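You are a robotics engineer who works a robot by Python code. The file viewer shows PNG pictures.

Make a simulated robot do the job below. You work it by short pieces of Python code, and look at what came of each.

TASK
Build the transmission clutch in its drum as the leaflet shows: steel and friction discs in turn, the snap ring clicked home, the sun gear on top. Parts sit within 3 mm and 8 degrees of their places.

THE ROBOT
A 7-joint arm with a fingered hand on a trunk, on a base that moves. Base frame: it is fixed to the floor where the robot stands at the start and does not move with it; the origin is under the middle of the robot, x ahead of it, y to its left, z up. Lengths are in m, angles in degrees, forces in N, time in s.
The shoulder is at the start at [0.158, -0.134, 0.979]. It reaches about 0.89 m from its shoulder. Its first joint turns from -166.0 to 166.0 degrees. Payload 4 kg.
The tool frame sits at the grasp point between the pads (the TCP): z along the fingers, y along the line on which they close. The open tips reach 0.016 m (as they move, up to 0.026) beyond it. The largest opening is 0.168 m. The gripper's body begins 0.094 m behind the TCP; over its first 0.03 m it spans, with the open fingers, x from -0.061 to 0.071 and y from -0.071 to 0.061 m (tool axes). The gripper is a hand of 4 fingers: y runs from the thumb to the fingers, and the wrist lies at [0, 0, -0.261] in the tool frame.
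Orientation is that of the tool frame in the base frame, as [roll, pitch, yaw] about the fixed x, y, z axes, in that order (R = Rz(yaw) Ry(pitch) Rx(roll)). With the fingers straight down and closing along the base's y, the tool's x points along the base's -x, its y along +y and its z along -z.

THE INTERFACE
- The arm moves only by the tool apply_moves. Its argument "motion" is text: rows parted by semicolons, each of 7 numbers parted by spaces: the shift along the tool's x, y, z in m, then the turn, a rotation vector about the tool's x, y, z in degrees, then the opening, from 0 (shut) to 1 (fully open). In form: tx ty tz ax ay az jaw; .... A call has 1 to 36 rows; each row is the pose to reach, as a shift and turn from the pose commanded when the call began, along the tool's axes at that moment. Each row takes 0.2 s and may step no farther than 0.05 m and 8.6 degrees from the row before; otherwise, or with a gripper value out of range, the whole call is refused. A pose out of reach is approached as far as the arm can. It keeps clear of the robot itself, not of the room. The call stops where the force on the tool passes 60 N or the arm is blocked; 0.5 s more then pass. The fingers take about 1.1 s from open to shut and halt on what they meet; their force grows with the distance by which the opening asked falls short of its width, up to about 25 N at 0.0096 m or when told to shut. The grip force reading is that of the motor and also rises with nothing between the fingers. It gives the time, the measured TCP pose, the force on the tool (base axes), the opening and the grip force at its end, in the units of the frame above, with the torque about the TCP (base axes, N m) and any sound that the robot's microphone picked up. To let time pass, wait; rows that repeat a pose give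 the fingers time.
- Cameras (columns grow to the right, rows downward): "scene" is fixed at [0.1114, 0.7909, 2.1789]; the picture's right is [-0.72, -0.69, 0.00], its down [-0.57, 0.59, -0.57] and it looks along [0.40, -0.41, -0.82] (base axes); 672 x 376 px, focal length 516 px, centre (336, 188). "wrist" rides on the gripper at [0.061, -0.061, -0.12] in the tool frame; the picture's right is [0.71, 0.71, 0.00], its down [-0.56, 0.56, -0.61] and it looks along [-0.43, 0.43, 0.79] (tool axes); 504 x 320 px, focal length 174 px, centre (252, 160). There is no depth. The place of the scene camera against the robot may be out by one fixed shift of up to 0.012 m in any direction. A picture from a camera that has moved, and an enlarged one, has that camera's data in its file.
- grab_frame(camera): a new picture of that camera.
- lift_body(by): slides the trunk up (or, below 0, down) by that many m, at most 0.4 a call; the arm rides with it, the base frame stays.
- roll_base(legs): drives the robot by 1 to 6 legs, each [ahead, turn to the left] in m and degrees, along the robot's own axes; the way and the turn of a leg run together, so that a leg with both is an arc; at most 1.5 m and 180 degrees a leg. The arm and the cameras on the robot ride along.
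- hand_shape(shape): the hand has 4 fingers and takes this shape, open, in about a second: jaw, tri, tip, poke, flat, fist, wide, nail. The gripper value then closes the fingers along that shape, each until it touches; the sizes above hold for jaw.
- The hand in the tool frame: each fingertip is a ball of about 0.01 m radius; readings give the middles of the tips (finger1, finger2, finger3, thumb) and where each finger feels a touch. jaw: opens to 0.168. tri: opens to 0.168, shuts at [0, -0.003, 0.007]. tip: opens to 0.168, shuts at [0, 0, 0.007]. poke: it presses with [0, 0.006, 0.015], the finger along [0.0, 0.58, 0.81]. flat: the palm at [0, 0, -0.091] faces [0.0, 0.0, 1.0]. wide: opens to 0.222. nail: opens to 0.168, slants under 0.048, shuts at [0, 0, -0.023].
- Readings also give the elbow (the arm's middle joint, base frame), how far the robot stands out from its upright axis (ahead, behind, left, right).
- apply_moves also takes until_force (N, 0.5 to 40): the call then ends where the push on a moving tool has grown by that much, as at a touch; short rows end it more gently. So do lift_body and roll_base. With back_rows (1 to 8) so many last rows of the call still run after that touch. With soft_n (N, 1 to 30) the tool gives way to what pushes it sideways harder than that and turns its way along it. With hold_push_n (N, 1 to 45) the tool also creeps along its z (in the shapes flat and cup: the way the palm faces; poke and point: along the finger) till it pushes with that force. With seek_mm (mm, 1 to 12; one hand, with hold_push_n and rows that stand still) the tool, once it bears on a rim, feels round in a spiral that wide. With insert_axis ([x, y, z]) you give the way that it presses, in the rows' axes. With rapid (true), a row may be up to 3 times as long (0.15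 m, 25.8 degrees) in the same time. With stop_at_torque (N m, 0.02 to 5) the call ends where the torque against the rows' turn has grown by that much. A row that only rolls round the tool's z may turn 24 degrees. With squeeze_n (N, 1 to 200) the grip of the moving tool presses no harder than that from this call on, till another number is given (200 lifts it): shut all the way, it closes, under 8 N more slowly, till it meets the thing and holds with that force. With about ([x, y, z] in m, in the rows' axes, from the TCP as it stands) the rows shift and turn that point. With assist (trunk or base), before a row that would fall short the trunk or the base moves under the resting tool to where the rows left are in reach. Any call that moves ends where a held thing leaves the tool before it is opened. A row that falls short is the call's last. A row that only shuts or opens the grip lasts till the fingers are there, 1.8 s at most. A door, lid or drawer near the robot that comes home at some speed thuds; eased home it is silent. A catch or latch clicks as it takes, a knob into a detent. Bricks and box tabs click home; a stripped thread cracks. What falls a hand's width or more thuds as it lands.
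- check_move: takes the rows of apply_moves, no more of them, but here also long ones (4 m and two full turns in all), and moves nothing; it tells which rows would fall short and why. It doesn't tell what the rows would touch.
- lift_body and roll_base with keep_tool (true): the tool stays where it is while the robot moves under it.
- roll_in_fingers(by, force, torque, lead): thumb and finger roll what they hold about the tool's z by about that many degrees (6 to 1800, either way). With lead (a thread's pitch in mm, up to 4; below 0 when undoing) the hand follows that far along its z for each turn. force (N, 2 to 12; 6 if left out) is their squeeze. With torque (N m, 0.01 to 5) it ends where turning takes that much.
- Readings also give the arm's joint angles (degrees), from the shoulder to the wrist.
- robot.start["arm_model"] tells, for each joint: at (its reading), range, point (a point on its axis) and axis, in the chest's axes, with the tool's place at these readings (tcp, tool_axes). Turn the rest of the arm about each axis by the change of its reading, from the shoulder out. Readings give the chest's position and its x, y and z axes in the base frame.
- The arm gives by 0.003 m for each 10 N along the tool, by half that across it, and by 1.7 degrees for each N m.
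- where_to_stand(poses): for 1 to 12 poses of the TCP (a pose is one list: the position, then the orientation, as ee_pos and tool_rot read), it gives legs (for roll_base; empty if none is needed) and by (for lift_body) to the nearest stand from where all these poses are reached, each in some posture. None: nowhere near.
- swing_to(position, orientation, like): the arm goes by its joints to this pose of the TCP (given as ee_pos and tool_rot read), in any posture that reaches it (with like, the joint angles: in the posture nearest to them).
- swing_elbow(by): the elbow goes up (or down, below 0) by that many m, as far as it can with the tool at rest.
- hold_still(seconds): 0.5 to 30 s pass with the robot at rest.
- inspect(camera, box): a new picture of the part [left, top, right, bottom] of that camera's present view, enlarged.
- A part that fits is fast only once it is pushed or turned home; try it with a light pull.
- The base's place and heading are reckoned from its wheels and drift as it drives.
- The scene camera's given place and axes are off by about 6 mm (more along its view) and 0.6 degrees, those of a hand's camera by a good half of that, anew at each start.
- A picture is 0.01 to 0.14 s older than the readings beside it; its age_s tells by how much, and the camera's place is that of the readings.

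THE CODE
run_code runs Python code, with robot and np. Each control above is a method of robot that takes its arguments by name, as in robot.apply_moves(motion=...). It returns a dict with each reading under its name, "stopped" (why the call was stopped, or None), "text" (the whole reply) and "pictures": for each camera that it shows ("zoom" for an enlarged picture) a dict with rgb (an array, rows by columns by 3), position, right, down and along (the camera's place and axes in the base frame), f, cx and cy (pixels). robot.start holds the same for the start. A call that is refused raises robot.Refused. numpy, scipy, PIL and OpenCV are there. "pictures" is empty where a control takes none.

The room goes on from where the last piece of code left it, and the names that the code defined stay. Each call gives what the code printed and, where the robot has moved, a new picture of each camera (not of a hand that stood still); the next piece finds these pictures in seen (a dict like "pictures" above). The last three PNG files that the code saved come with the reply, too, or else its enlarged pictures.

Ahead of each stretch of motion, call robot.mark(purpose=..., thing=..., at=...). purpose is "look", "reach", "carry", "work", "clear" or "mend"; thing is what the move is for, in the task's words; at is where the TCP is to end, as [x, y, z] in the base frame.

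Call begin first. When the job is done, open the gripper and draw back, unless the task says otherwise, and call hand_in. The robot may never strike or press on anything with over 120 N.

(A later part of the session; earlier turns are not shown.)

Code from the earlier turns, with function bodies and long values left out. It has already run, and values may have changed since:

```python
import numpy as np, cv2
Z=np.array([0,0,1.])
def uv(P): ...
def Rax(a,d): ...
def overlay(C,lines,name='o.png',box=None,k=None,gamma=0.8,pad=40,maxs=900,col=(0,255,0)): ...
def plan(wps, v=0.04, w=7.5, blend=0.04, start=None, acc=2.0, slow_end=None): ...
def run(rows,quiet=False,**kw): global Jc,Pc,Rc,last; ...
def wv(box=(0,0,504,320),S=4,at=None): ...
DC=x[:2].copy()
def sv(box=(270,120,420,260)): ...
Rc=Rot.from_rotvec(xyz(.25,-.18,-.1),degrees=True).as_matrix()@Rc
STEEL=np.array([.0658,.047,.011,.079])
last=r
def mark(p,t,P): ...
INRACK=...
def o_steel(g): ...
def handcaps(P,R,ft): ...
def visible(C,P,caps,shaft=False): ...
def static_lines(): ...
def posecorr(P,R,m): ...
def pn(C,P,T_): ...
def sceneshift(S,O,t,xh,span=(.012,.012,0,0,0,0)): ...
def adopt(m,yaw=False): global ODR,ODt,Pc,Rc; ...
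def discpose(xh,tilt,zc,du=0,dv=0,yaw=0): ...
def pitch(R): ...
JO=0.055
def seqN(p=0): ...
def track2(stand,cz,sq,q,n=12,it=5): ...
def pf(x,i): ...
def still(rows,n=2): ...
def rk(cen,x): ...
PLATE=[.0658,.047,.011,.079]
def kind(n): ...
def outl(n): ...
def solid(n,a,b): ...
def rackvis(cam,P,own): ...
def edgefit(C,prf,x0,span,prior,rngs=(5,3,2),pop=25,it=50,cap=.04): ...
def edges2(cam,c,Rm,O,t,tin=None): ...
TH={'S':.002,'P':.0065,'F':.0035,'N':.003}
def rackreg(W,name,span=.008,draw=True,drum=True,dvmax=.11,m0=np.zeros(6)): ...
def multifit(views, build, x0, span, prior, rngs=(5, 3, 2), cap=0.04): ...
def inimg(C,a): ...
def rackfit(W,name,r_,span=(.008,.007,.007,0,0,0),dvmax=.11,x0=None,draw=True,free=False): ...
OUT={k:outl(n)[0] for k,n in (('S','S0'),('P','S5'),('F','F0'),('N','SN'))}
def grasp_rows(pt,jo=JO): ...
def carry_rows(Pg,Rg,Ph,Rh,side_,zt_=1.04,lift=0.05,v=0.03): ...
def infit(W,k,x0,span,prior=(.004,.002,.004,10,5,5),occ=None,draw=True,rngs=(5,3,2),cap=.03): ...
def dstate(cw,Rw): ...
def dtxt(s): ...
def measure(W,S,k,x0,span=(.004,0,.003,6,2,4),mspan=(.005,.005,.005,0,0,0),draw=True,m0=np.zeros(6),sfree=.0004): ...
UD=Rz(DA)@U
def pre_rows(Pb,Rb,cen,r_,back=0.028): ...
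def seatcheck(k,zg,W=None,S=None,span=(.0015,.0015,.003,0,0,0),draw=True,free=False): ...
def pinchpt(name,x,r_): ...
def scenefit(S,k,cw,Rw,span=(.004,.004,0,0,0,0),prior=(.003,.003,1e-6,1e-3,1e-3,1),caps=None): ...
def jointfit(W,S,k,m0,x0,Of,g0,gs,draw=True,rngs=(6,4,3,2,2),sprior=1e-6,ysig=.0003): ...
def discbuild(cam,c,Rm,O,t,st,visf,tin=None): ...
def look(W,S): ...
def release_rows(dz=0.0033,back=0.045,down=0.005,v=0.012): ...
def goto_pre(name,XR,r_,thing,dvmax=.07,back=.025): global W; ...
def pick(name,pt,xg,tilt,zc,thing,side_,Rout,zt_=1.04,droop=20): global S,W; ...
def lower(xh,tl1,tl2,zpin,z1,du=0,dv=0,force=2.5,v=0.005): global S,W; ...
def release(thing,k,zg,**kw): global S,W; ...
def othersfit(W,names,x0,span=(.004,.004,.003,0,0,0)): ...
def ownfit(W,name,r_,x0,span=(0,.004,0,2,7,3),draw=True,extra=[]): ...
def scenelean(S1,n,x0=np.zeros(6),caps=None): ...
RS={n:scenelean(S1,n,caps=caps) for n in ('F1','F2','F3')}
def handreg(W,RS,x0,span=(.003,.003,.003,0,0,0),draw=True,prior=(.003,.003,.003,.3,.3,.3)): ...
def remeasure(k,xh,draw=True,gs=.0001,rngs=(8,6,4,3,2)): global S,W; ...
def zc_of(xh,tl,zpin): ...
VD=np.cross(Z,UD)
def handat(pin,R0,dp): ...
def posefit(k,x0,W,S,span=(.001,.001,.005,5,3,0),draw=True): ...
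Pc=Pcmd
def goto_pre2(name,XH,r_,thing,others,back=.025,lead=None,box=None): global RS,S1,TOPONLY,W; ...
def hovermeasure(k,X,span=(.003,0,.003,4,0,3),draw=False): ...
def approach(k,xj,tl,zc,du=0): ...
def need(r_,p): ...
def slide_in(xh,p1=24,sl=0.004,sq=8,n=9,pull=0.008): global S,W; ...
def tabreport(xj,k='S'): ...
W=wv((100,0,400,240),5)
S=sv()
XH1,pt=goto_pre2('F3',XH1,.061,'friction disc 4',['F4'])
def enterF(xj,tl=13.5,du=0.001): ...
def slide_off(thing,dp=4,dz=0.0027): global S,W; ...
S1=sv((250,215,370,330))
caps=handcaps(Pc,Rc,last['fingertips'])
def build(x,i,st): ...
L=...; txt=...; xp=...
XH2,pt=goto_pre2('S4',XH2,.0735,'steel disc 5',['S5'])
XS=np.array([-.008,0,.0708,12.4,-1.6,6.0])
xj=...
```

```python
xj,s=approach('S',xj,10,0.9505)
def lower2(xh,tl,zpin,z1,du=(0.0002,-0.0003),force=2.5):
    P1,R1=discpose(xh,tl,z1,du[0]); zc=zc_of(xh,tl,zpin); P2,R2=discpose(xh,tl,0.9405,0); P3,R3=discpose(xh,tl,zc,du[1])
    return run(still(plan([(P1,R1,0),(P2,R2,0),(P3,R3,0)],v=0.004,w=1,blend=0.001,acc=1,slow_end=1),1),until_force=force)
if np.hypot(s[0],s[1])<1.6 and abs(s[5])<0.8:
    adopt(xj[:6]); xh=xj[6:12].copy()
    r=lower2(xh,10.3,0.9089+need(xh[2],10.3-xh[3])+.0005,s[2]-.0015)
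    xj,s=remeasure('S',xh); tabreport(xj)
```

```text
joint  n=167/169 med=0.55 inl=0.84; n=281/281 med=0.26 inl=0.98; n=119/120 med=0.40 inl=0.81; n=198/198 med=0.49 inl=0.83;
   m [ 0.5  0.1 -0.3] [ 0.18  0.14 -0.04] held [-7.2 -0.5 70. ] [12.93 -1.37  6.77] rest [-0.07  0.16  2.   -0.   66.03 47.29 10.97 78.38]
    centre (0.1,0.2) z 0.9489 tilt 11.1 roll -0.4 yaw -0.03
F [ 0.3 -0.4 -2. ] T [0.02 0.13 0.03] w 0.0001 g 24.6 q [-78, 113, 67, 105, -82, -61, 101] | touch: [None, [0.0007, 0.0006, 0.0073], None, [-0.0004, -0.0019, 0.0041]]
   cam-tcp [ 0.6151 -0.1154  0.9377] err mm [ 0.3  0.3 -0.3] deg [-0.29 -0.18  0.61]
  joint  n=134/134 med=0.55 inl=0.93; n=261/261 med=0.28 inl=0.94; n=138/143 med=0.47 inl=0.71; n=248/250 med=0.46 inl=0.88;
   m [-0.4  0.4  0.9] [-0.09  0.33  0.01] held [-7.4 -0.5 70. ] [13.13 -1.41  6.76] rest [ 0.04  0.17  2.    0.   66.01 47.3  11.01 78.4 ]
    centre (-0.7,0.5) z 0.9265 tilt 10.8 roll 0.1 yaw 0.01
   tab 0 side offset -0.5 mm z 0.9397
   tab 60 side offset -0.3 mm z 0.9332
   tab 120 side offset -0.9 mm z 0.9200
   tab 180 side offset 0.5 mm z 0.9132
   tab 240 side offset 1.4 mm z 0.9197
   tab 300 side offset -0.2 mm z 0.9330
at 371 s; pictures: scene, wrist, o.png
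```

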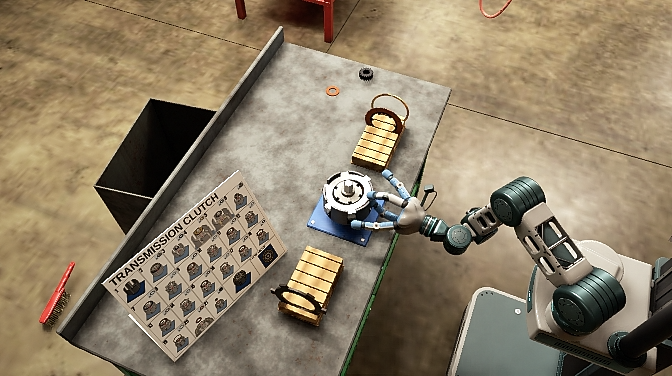

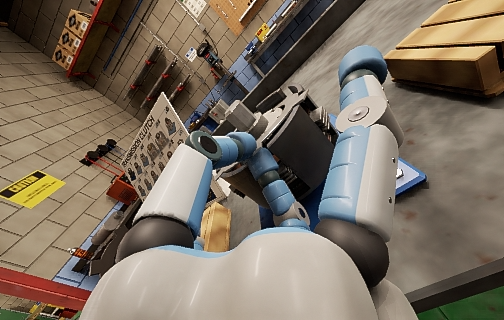

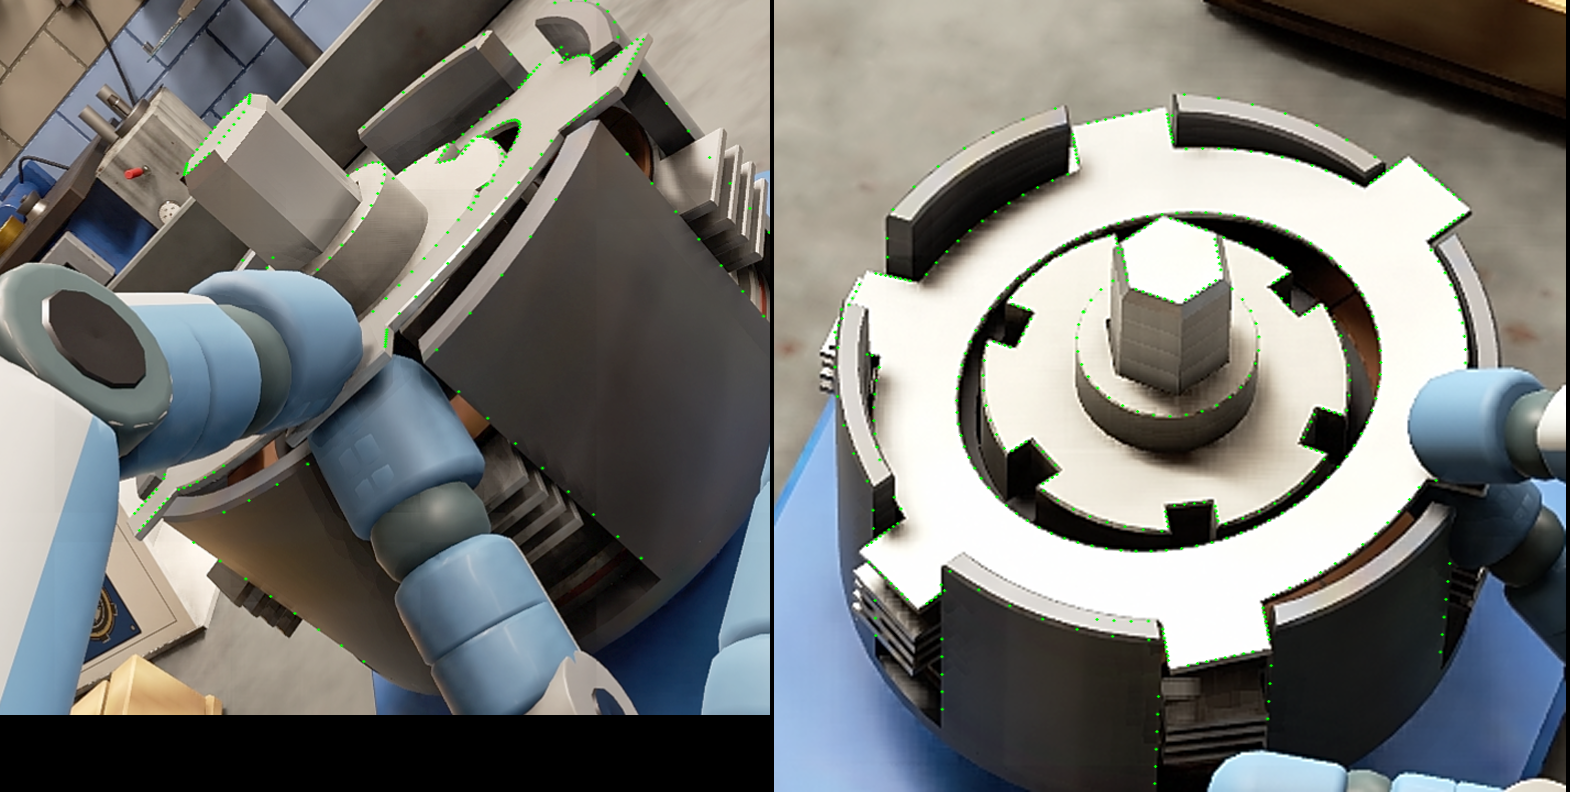

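```python
def pitch_in(xh,tabtop,p1,dv=0,du=0,n=5,force=5,extra=0,**kw):
    pin0=Pc+Rc[:,2]*0.007; R0=Rc.copy(); p0=pitch(Rc); z1=tabtop+need(xh[2],p1)+extra; rows=[]
    for t in np.linspace(0,1,n+1)[1:]:
        R=Rax(VD,(p1-p0)*t)@R0; rows.append((pin0+Z*(z1-pin0[2])*t+VD*dv*min(1,2*t)+UD*du*t-R[:,2]*0.007,R,0))
    print('pinch z %.4f -> %.4f'%(pin0[2],z1)); return run(rows,until_force=force,**kw)
adopt(xj[:6]); xh=xj[6:12].copy()
r=pitch_in(xh,0.9089,15,dv=-0.0003,du=-0.0003)
W=wv((100,0,400,240),5); S=sv(); look(W,S)
```

```text
pinch z 0.9392 -> 0.9322
F [ 0.6 -0.1 -0.9] T [ 0.   -0.04  0.02] w 0.0005 g 24.5 q [-57, 91, 46, 129, -54, -57, 121] | touch: [None, [-0.0001, 0.0011, 0.005], None, [-0.0001, -0.0013, 0.006]]
   cam-tcp [ 0.6146 -0.115   0.9351] err mm [0.2 0.6 1.1] deg [-0.1  -0.79  0.52]
at 372 s; pictures: scene, wrist, o.png
```

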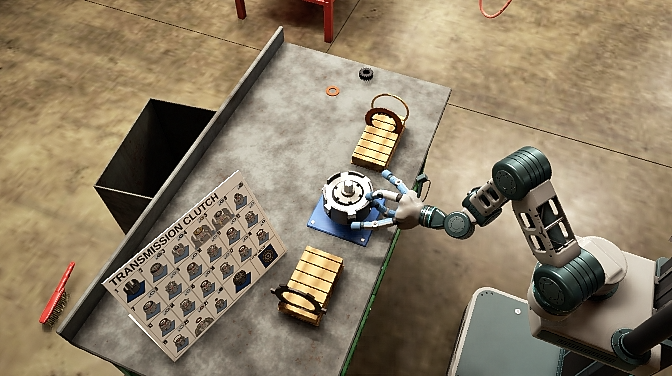

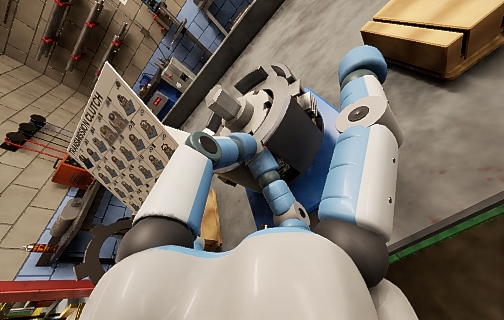

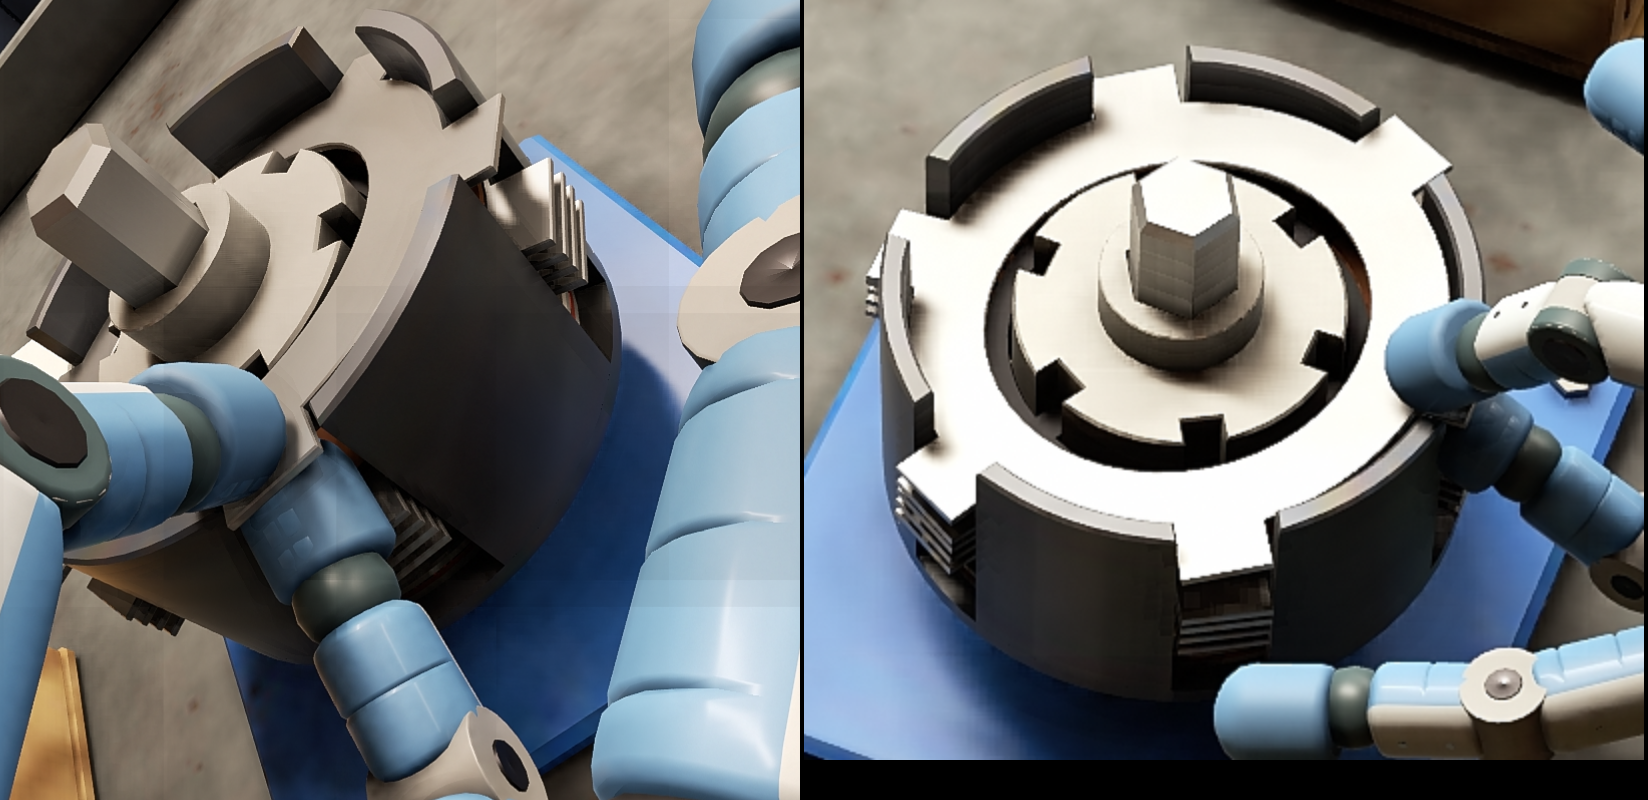

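```python
xs=release('steel disc 5','S',0.9126,dz=0.002,down=0.002,back=0.034)
```

```text
check: every row is in reach
F [ 0.5  0.4 -0.5] T [ 0.01 -0.03 -0.01] w 0.0091 g 0.0 q [-66, 104, 47, 130, -62, -54, 113]
   cam-tcp [ 0.5806 -0.116   0.9331] err mm [ 0.2 -0.2 -0.8] deg [-0.24 -0.77  0.58]
  drumreg n=226 med=0.59 inl=0.81 [ 0.  -0.7  0.3] [-0.21  0.01  0.22]
  seat  n=239/240 med=0.36 inl=0.95; n=102/105 med=0.45 inl=0.82; centre (0.6,0.3) z 0.9127 tilt 0.4 roll 0.2 yaw 0.22
at 374 s; pictures: scene, wrist, seat.png
```

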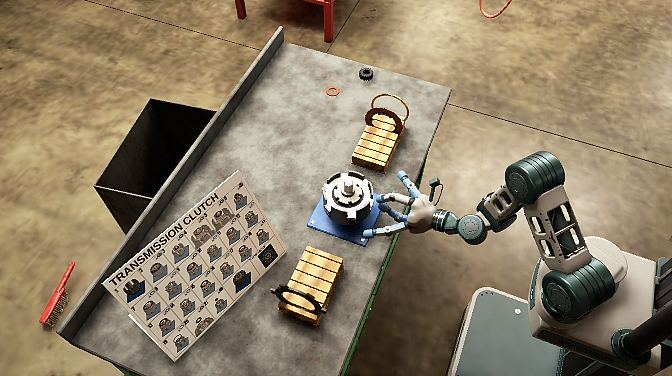

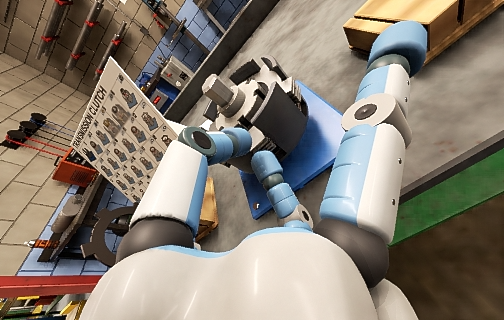

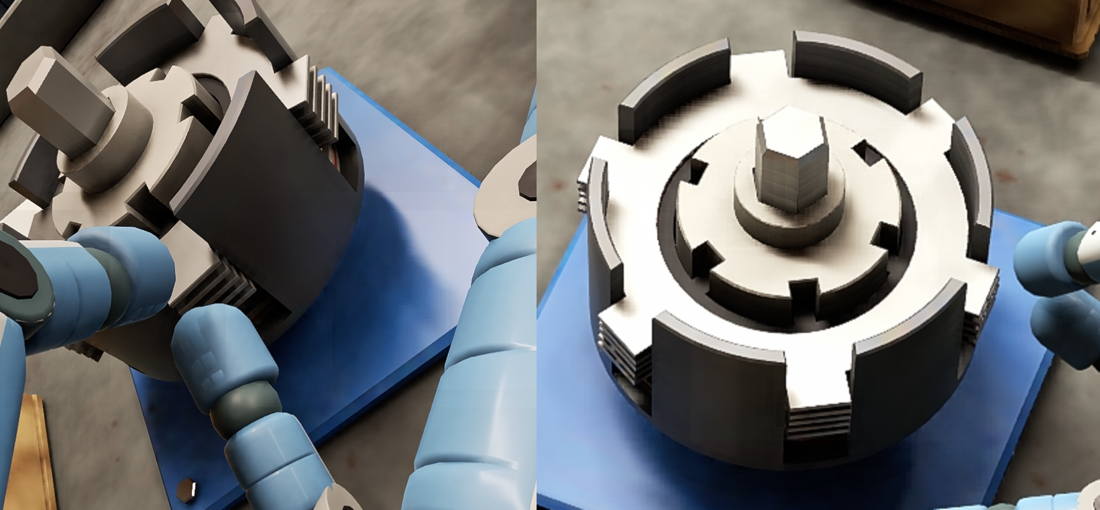

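```python
STACK=0.9136
XH1[:3]=[-0.001,0.0025,-0.001]
XH1,pt=goto_pre2('F4',XH1,.061,'friction disc 5',['SN'],box=(330,80,430,175))
```

```text
F4  n=296/296 med=0.49 inl=0.83; [ 0.8 -2.1  0. ] [0.44 1.44 0.23]
SN  n=207/210 med=0.33 inl=0.86; [ 0.4 -1.4  0. ] [-0.    2.07  0.2 ]
clear hand 27@15 rows 16
check: every row is in reach
F [-0.1 -0.5 -0.3] T [ 0.05 -0.01 -0.02] w 0.0098 g 0.1 q [-13, 65, 48, 59, -36, 47, 70]
   cam-tcp [ 0.6493 -0.4431  0.9702] err mm [2.8 1.1 1.9] deg [-0.14 -0.84  0.59]
  hand  n=332/337 med=0.72 inl=0.83; [-1.6  2.4 -1.1] [0.26 2.14 0.14]
  pinch in tool [-1.7 -0.1 31.8]
at 378 s; pictures: scene, wrist, o.png
```

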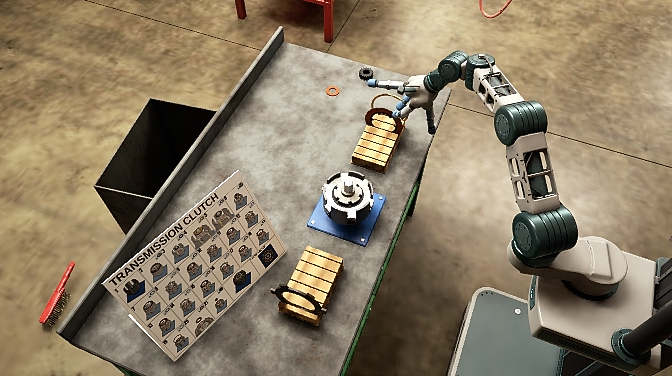

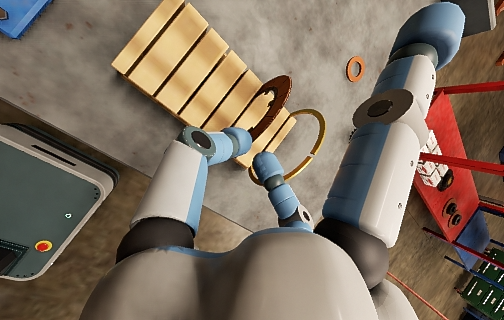

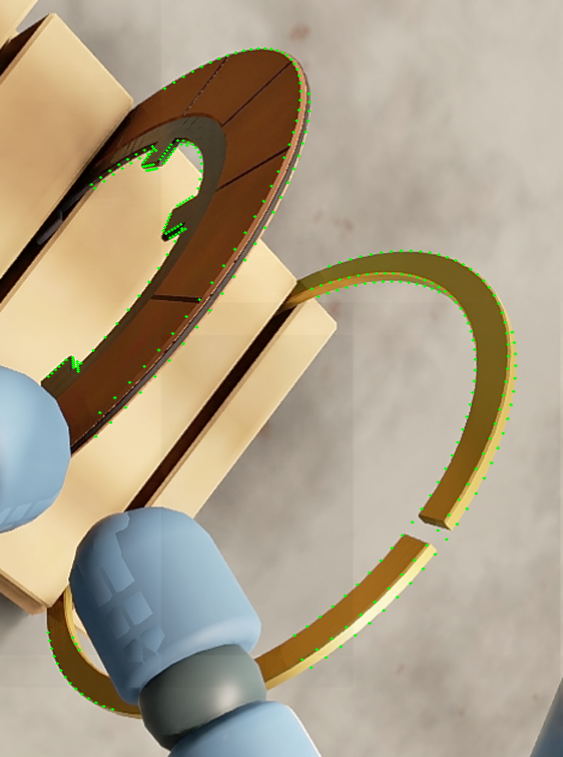

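```python
Wsn=W; RSsn=dict(RS)
XF=np.array([-.003,0,.0585,5.6,-.2,3.0])
if pick('F4',pt+Rc[:,2]*.0005,XF,12,0.955,'friction disc 5',0,.066,droop=10):
    xj,s=hovermeasure('F',XF,draw=True)
```

```text
clear hand 37@19 disc 32@16 rows 20
check: every row is in reach
F [-0.1  0.3  0.4] T [0.02 0.02 0.01] w 0.0 g 24.9 q [-13, 63, 51, 59, -34, 44, 68] | touch: [None, [-0.0002, 0.0016, 0.0058], None, [0.0, -0.0021, 0.0067]]
   cam-tcp [ 0.6598 -0.4432  0.947 ] err mm [2.2 0.8 1.5] deg [-0.14 -0.84  0.55]
   tips [-0.0001, 0.0087, 0.0073] [0.0003, -0.0097, 0.0065]
F [ 0.4 -0.5 -1.7] T [ 0.01  0.08 -0.02] w 0.0 g 25.5 q [-60, 99, 49, 124, -71, -52, 108] | touch: [None, [0.0001, 0.0012, 0.0057], None, [-0.0001, -0.0023, 0.0048]]
   cam-tcp [ 0.6243 -0.1172  0.9703] err mm [-2.7 -0.1  2.3] deg [-0.22 -0.7   0.48]
   tips [-0.0003, 0.0069, 0.0054] [0.0006, -0.0067, 0.0062]
  drumreg n=113 med=0.33 inl=0.90 [-2.2 -0.2  1. ] [-0.02 -0.39  0.14]
  scene only  n=281/281 med=0.34 inl=0.84; [-2.3  0.1 57.3] [6.95 0.05 2.27]
  both  n=148/150 med=0.57 inl=0.87; n=281/281 med=0.31 inl=0.84; [-1.8  0.8 57.9] [6.82 0.02 2.25] scene shift [-0.3 -0. ]
   centre (-3.0,-1.2) z 0.9546 tilt 12.8 roll -0.1 yaw -0.65
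  joint  n=148/150 med=0.53 inl=0.87; n=281/281 med=0.30 inl=0.86; n=118/120 med=0.34 inl=0.91; n=180/181 med=0.57 inl=0.85;
   m [-2.2 -0.2  1.1] [-0.02 -0.38  0.16] held [-1.8  0.8 57.8] [ 6.82 -0.02  2.26] rest [-0.2   0.17  2.6   0.   65.01 41.4   4.   34.75]
    centre (-3.2,-1.3) z 0.9547 tilt 12.8 roll -0.1 yaw -0.61
at 386 s; pictures: scene, wrist, o.png
```

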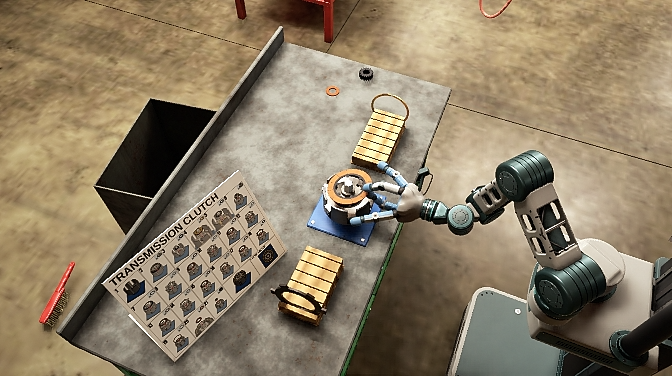

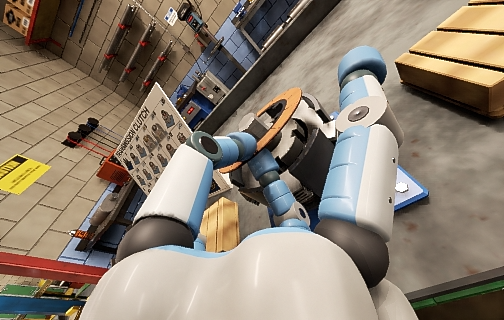

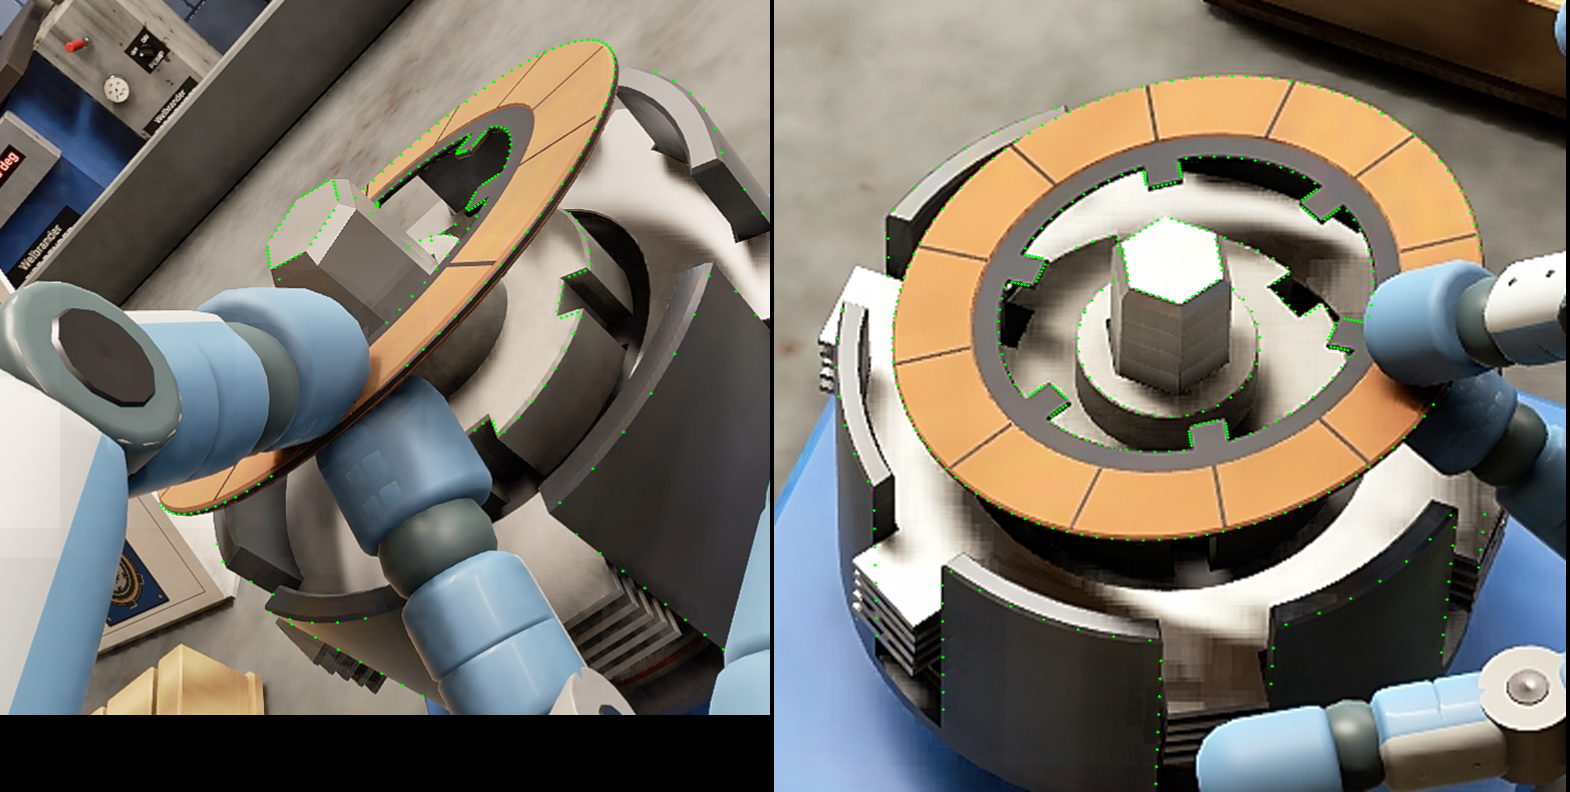

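```python
xj,s=enterF(xj,tl=14.3,du=0.0012)
```

```text
joint  n=147/150 med=0.58 inl=0.90; n=281/281 med=0.26 inl=0.93; n=130/136 med=0.39 inl=0.89; n=195/196 med=0.60 inl=0.83;
   m [ 1.8 -0.7 -0.6] [-0.03  0.33 -0.09] held [-1.9  0.6 57.5] [6.91 0.05 2.22] rest [-0.08  0.16  2.6  -0.   64.97 41.5   3.95 34.98]
    centre (2.4,-0.6) z 0.9397 tilt 11.9 roll -0.0 yaw -0.14
zp 0.9476090000022105
F [-0.1 -0.1  0.6] T [-0.02  0.15  0.  ] w 0.0001 g 24.9 q [-64, 102, 55, 117, -73, -52, 107] STOP stopped in row 3: the force on the tool changed by as much as was asked; th | touch: [None, [-0.0004, 0.0011, 0.0065], None, [0.0002, -0.0016, 0.0053]]
   cam-tcp [ 0.6286 -0.1174  0.9501] err mm [-1.2 -0.5  1. ] deg [-0.26 -2.96  0.13]
  joint  n=146/148 med=0.54 inl=0.82; n=278/278 med=0.28 inl=0.91; n=124/130 med=0.38 inl=0.88; n=195/197 med=0.59 inl=0.81;
   m [-0.4  0.6 -0.3] [ 0.02  0.48 -0.28] held [-1.8  0.4 57.4] [6.99 0.18 2.17] rest [-0.1   0.19  2.6   0.   65.01 41.49  3.98 34.99]
    centre (0.1,-0.3) z 0.9369 tilt 11.9 roll 0.1 yaw -0.23
at 388 s; pictures: scene, wrist, o.png
```

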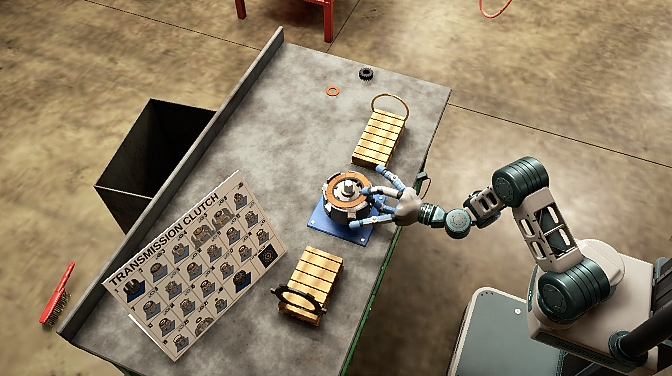

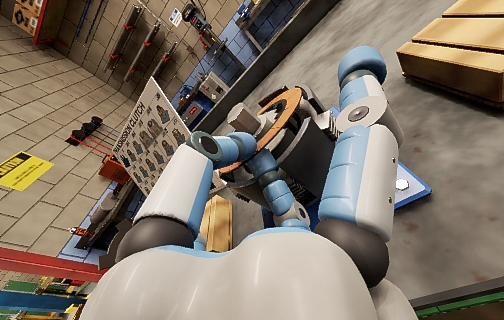

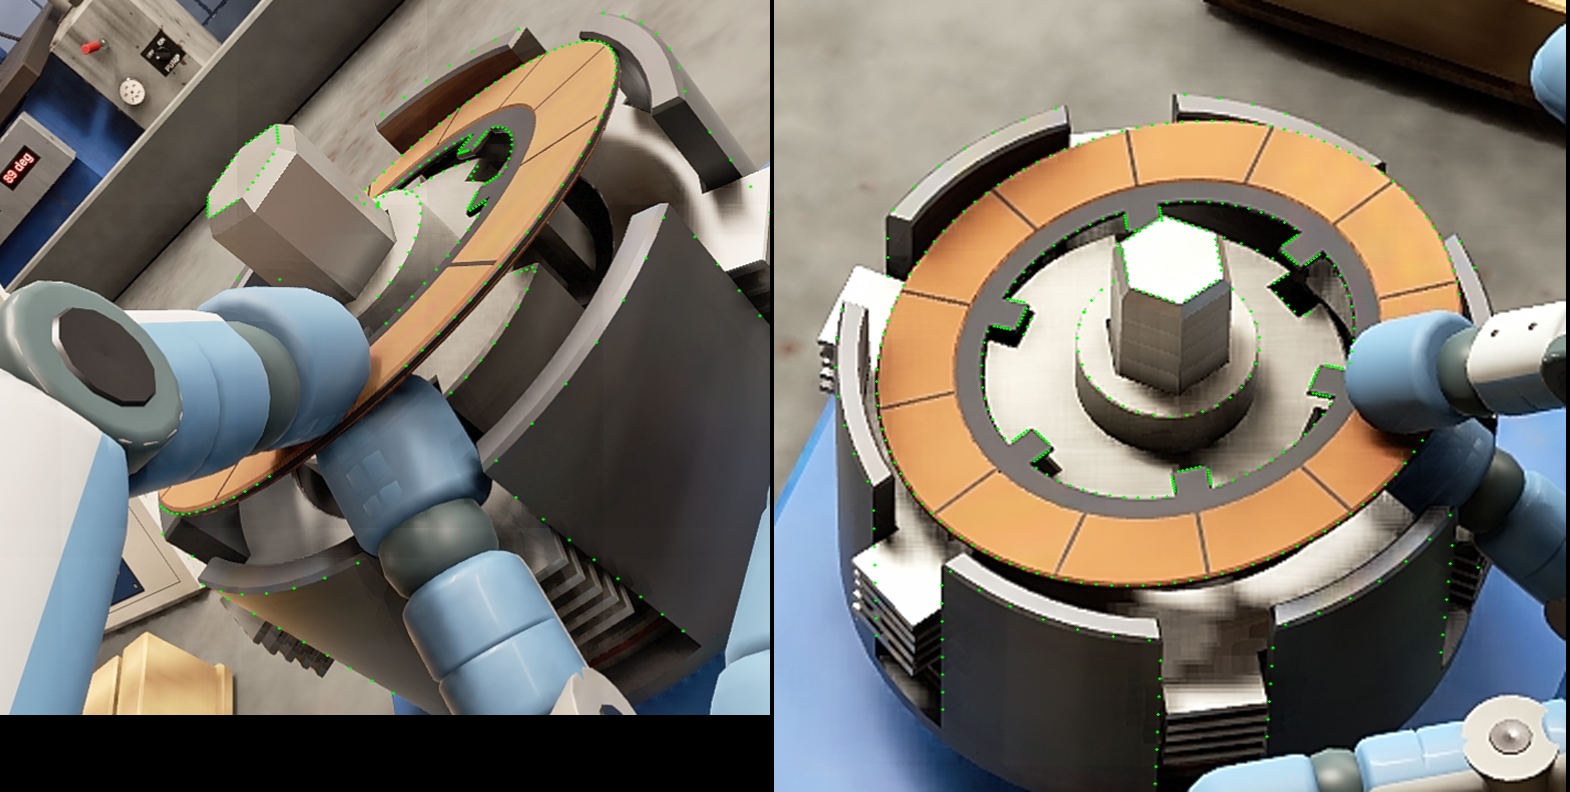

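```python
adopt(xj[:6]); xh=xj[6:12].copy()
tl=14.8; zp=STACK+need(xh[2],tl-xh[3])+0.0008
P1,R1=discpose(xh,12,zc_of(xh,12,0.9492),0.0011); P3,R3=discpose(xh,tl,zc_of(xh,tl,zp),0.0013)
r=run(still([(P1,R1,0)]+plan([(P3,R3,0)],v=0.003,w=1,acc=1,slow_end=1,start=(P1,R1,0)),1))
xj,s=remeasure('F',xh)
```

```text
F [-2.5 -1.9  1.2] T [-0.02  0.16  0.  ] w 0.0 g 25.1 q [-60, 98, 51, 122, -68, -50, 111] | touch: [None, [0.0007, 0.001, 0.0062], None, [0.0006, -0.003, 0.0045]]
   cam-tcp [ 0.629  -0.1155  0.9483] err mm [-1.1  1.4 -0.4] deg [ 0.08 -0.31  0.47]
  joint  n=135/138 med=0.45 inl=0.84; n=265/265 med=0.42 inl=0.77; n=126/134 med=0.41 inl=0.92; n=214/217 med=0.50 inl=0.83;
   m [-0.5  0.2 -0.2] [0.05 0.1  0.07] held [-1.9  0.3 57.7] [7.24 0.17 2.23] rest [-0.09  0.2   2.6   0.   64.99 41.5   3.99 34.81]
    centre (1.0,0.4) z 0.9323 tilt 15.2 roll -0.1 yaw 0.12
at 390 s; pictures: scene, wrist, o.png
```

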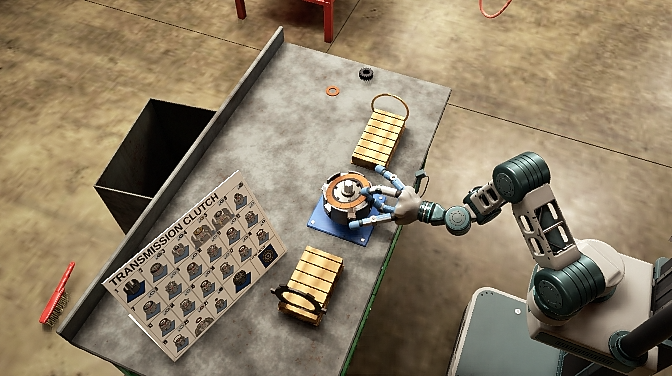

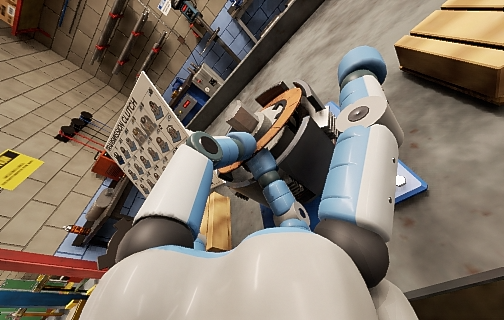

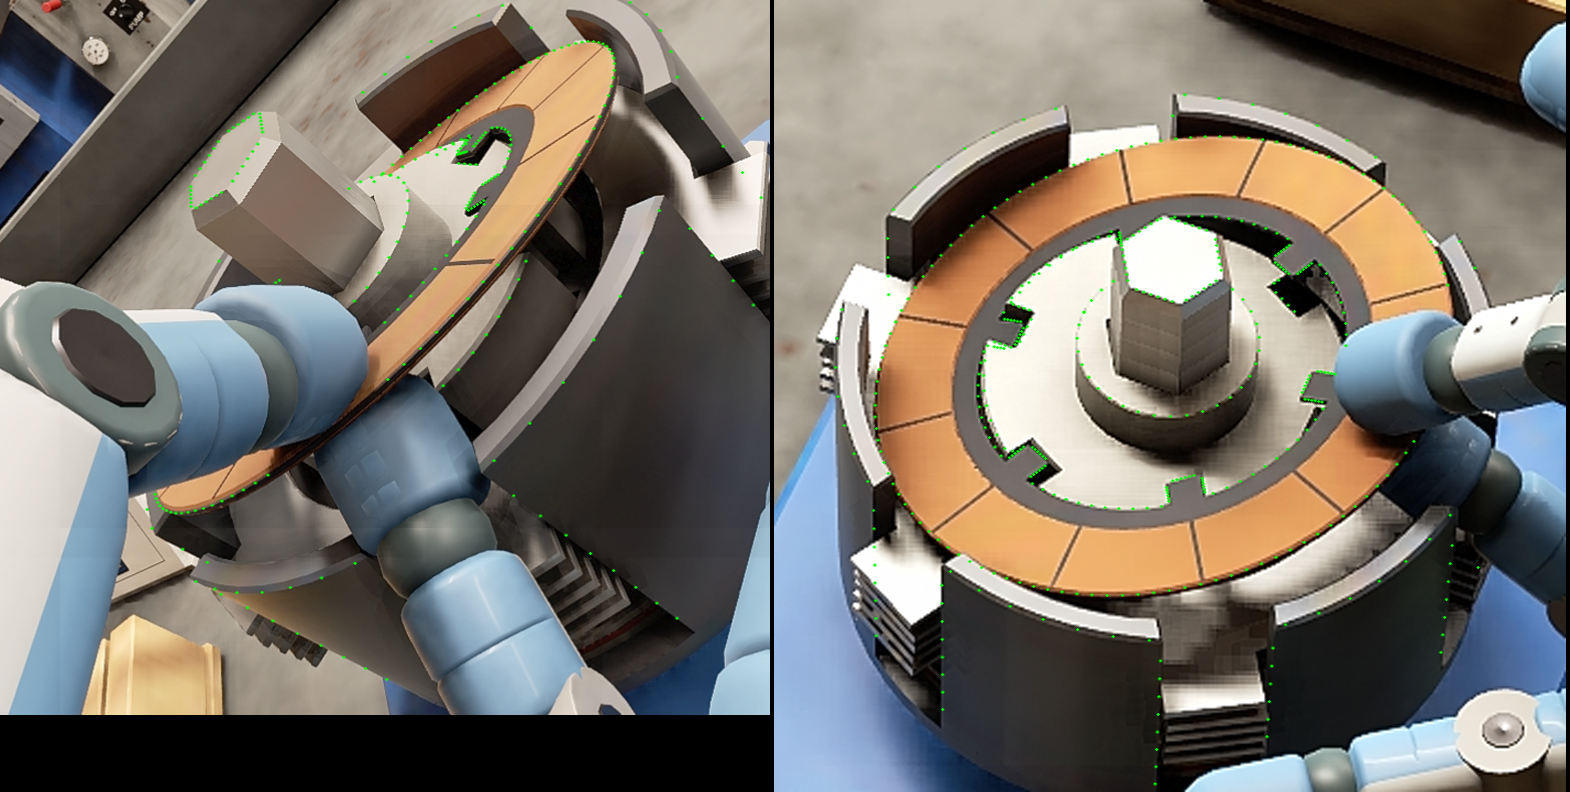

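```python
adopt(xj[:6]); xh=xj[6:12].copy()
r=slide_in(xh,p1=38,sl=0.004,n=11,pull=0.0075)
def fstate(x0):
    xs,m,(cw,Rw)=posefit('F',x0,W,S,span=(.001,.001,.003,4,3,0),draw=False)
    print('near inner',(uv(cw+Rw[:,0]*.0415)-[DC[0],DC[1],0]).round(4),'far',(uv(cw-Rw[:,0]*.0415)-[DC[0],DC[1],0]).round(4))
    P_,R_=posecorr(Pc,Rc,m)
    for tp in (last['touch'][1],last['touch'][3]) if 'touch' in last else ():
        if tp is not None: print((uv(P_+R_@np.array(tp))-[DC[0],DC[1],0]).round(4))
    return xs,m
xs,m=fstate([0,0,.925,9,0,0])
```

```text
end pinch z 0.9337
check: every row is in reach
F [ 3.6 -0.7 -0.3] T [-0.03 -0.12  0.01] w 0.0 g 8.1 q [-48, 72, 21, 126, -18, -17, 159] | touch: [None, [-0.0005, 0.0051, 0.0031], None, [-0.0004, -0.0019, 0.0095]]
   cam-tcp [ 0.626  -0.1155  0.9358] err mm [ 2.4  1.2 -2.3] deg [-0.   -0.88  0.42]
  drumreg n=206 med=0.83 inl=0.68 [3.7 0.8 0.1] [-0.04 -0.53 -0.12]
  pose  n=200/200 med=0.55 inl=0.81; n=127/129 med=0.44 inl=0.83; centre (-0.2,0.6) z 0.9226 tilt 7.3 roll 0.3 yaw -0.10
near inner [-0.0414  0.0004  0.9279] far [0.0409 0.0008 0.9174]
[-0.0646  0.0015  0.9322]
[-0.0553  0.0013  0.9339]
at 393 s; pictures: scene, wrist, o.png
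```

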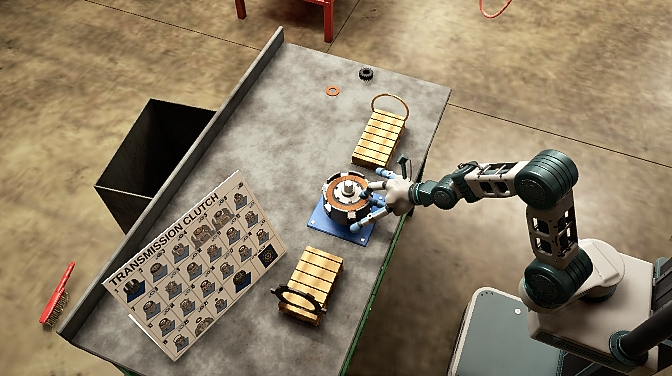

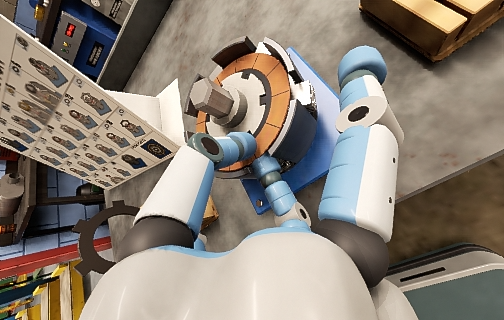

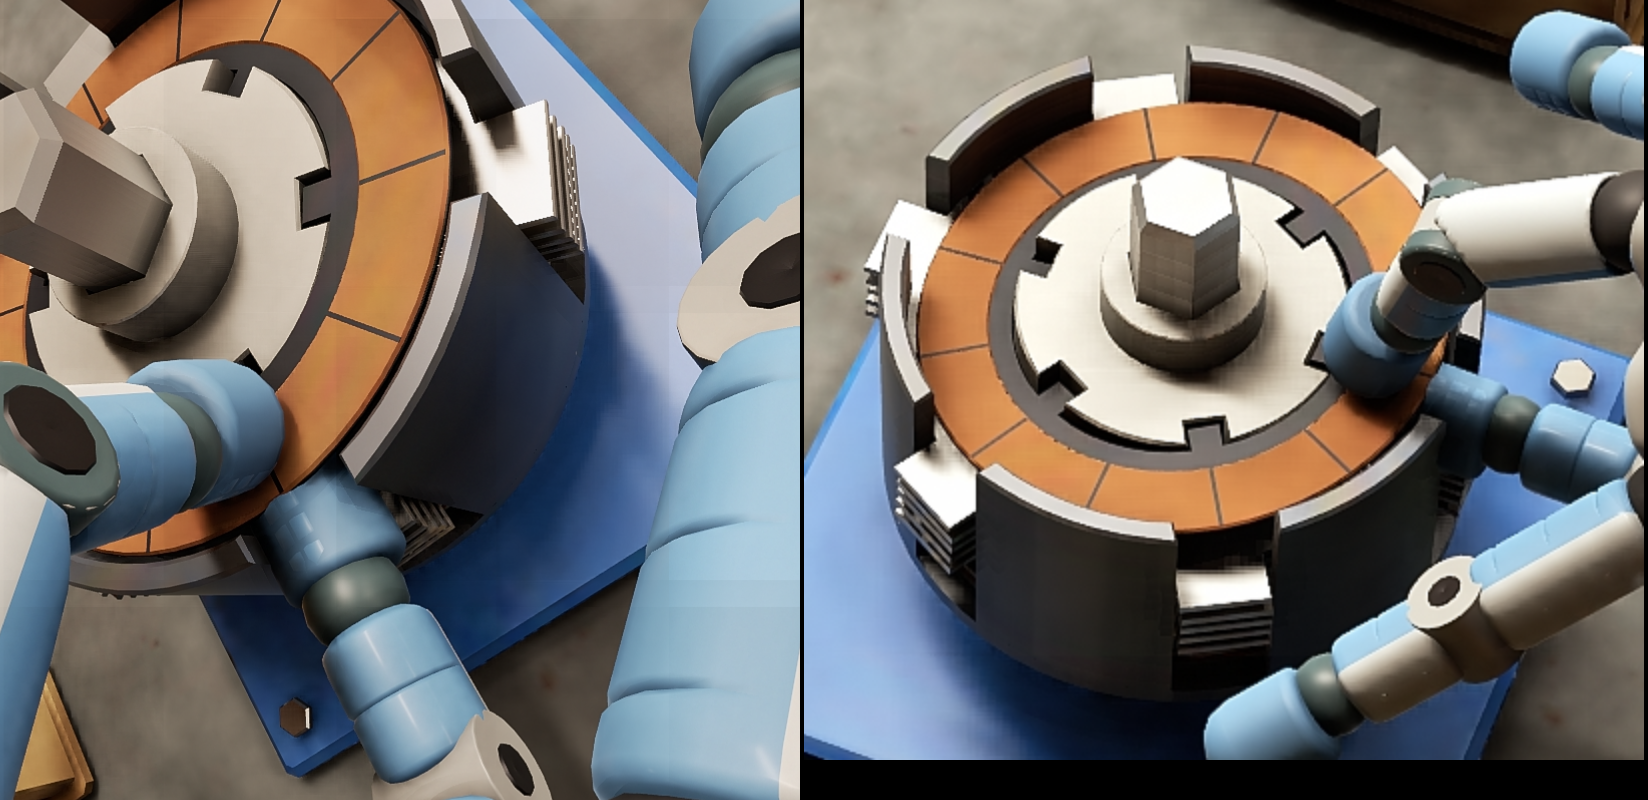

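```python
r=slide_off('friction disc 5',dp=1,dz=0.002)
xs,m=seatcheck('F',0.9142,W,S,draw=False)
```

```text
F [ 0.1  0.2 -1. ] T [-0.01  0.    0.  ] w 0.0086 g 0.1 q [-49, 76, 15, 133, -21, -16, 156]
   cam-tcp [ 0.5909 -0.1168  0.9408] err mm [ 1.3  0.1 -1.4] deg [ 0.32 -0.64  0.42]
  drumreg n=258 med=0.59 inl=0.76 [2.7 0.2 0.6] [ 0.32  0.01 -0.04]
  seat  n=182/182 med=0.51 inl=0.82; n=111/122 med=0.62 inl=0.76; centre (-0.1,0.5) z 0.9145 tilt -0.3 roll 0.5 yaw -0.34
at 395 s; pictures: scene, wrist, o.png
```

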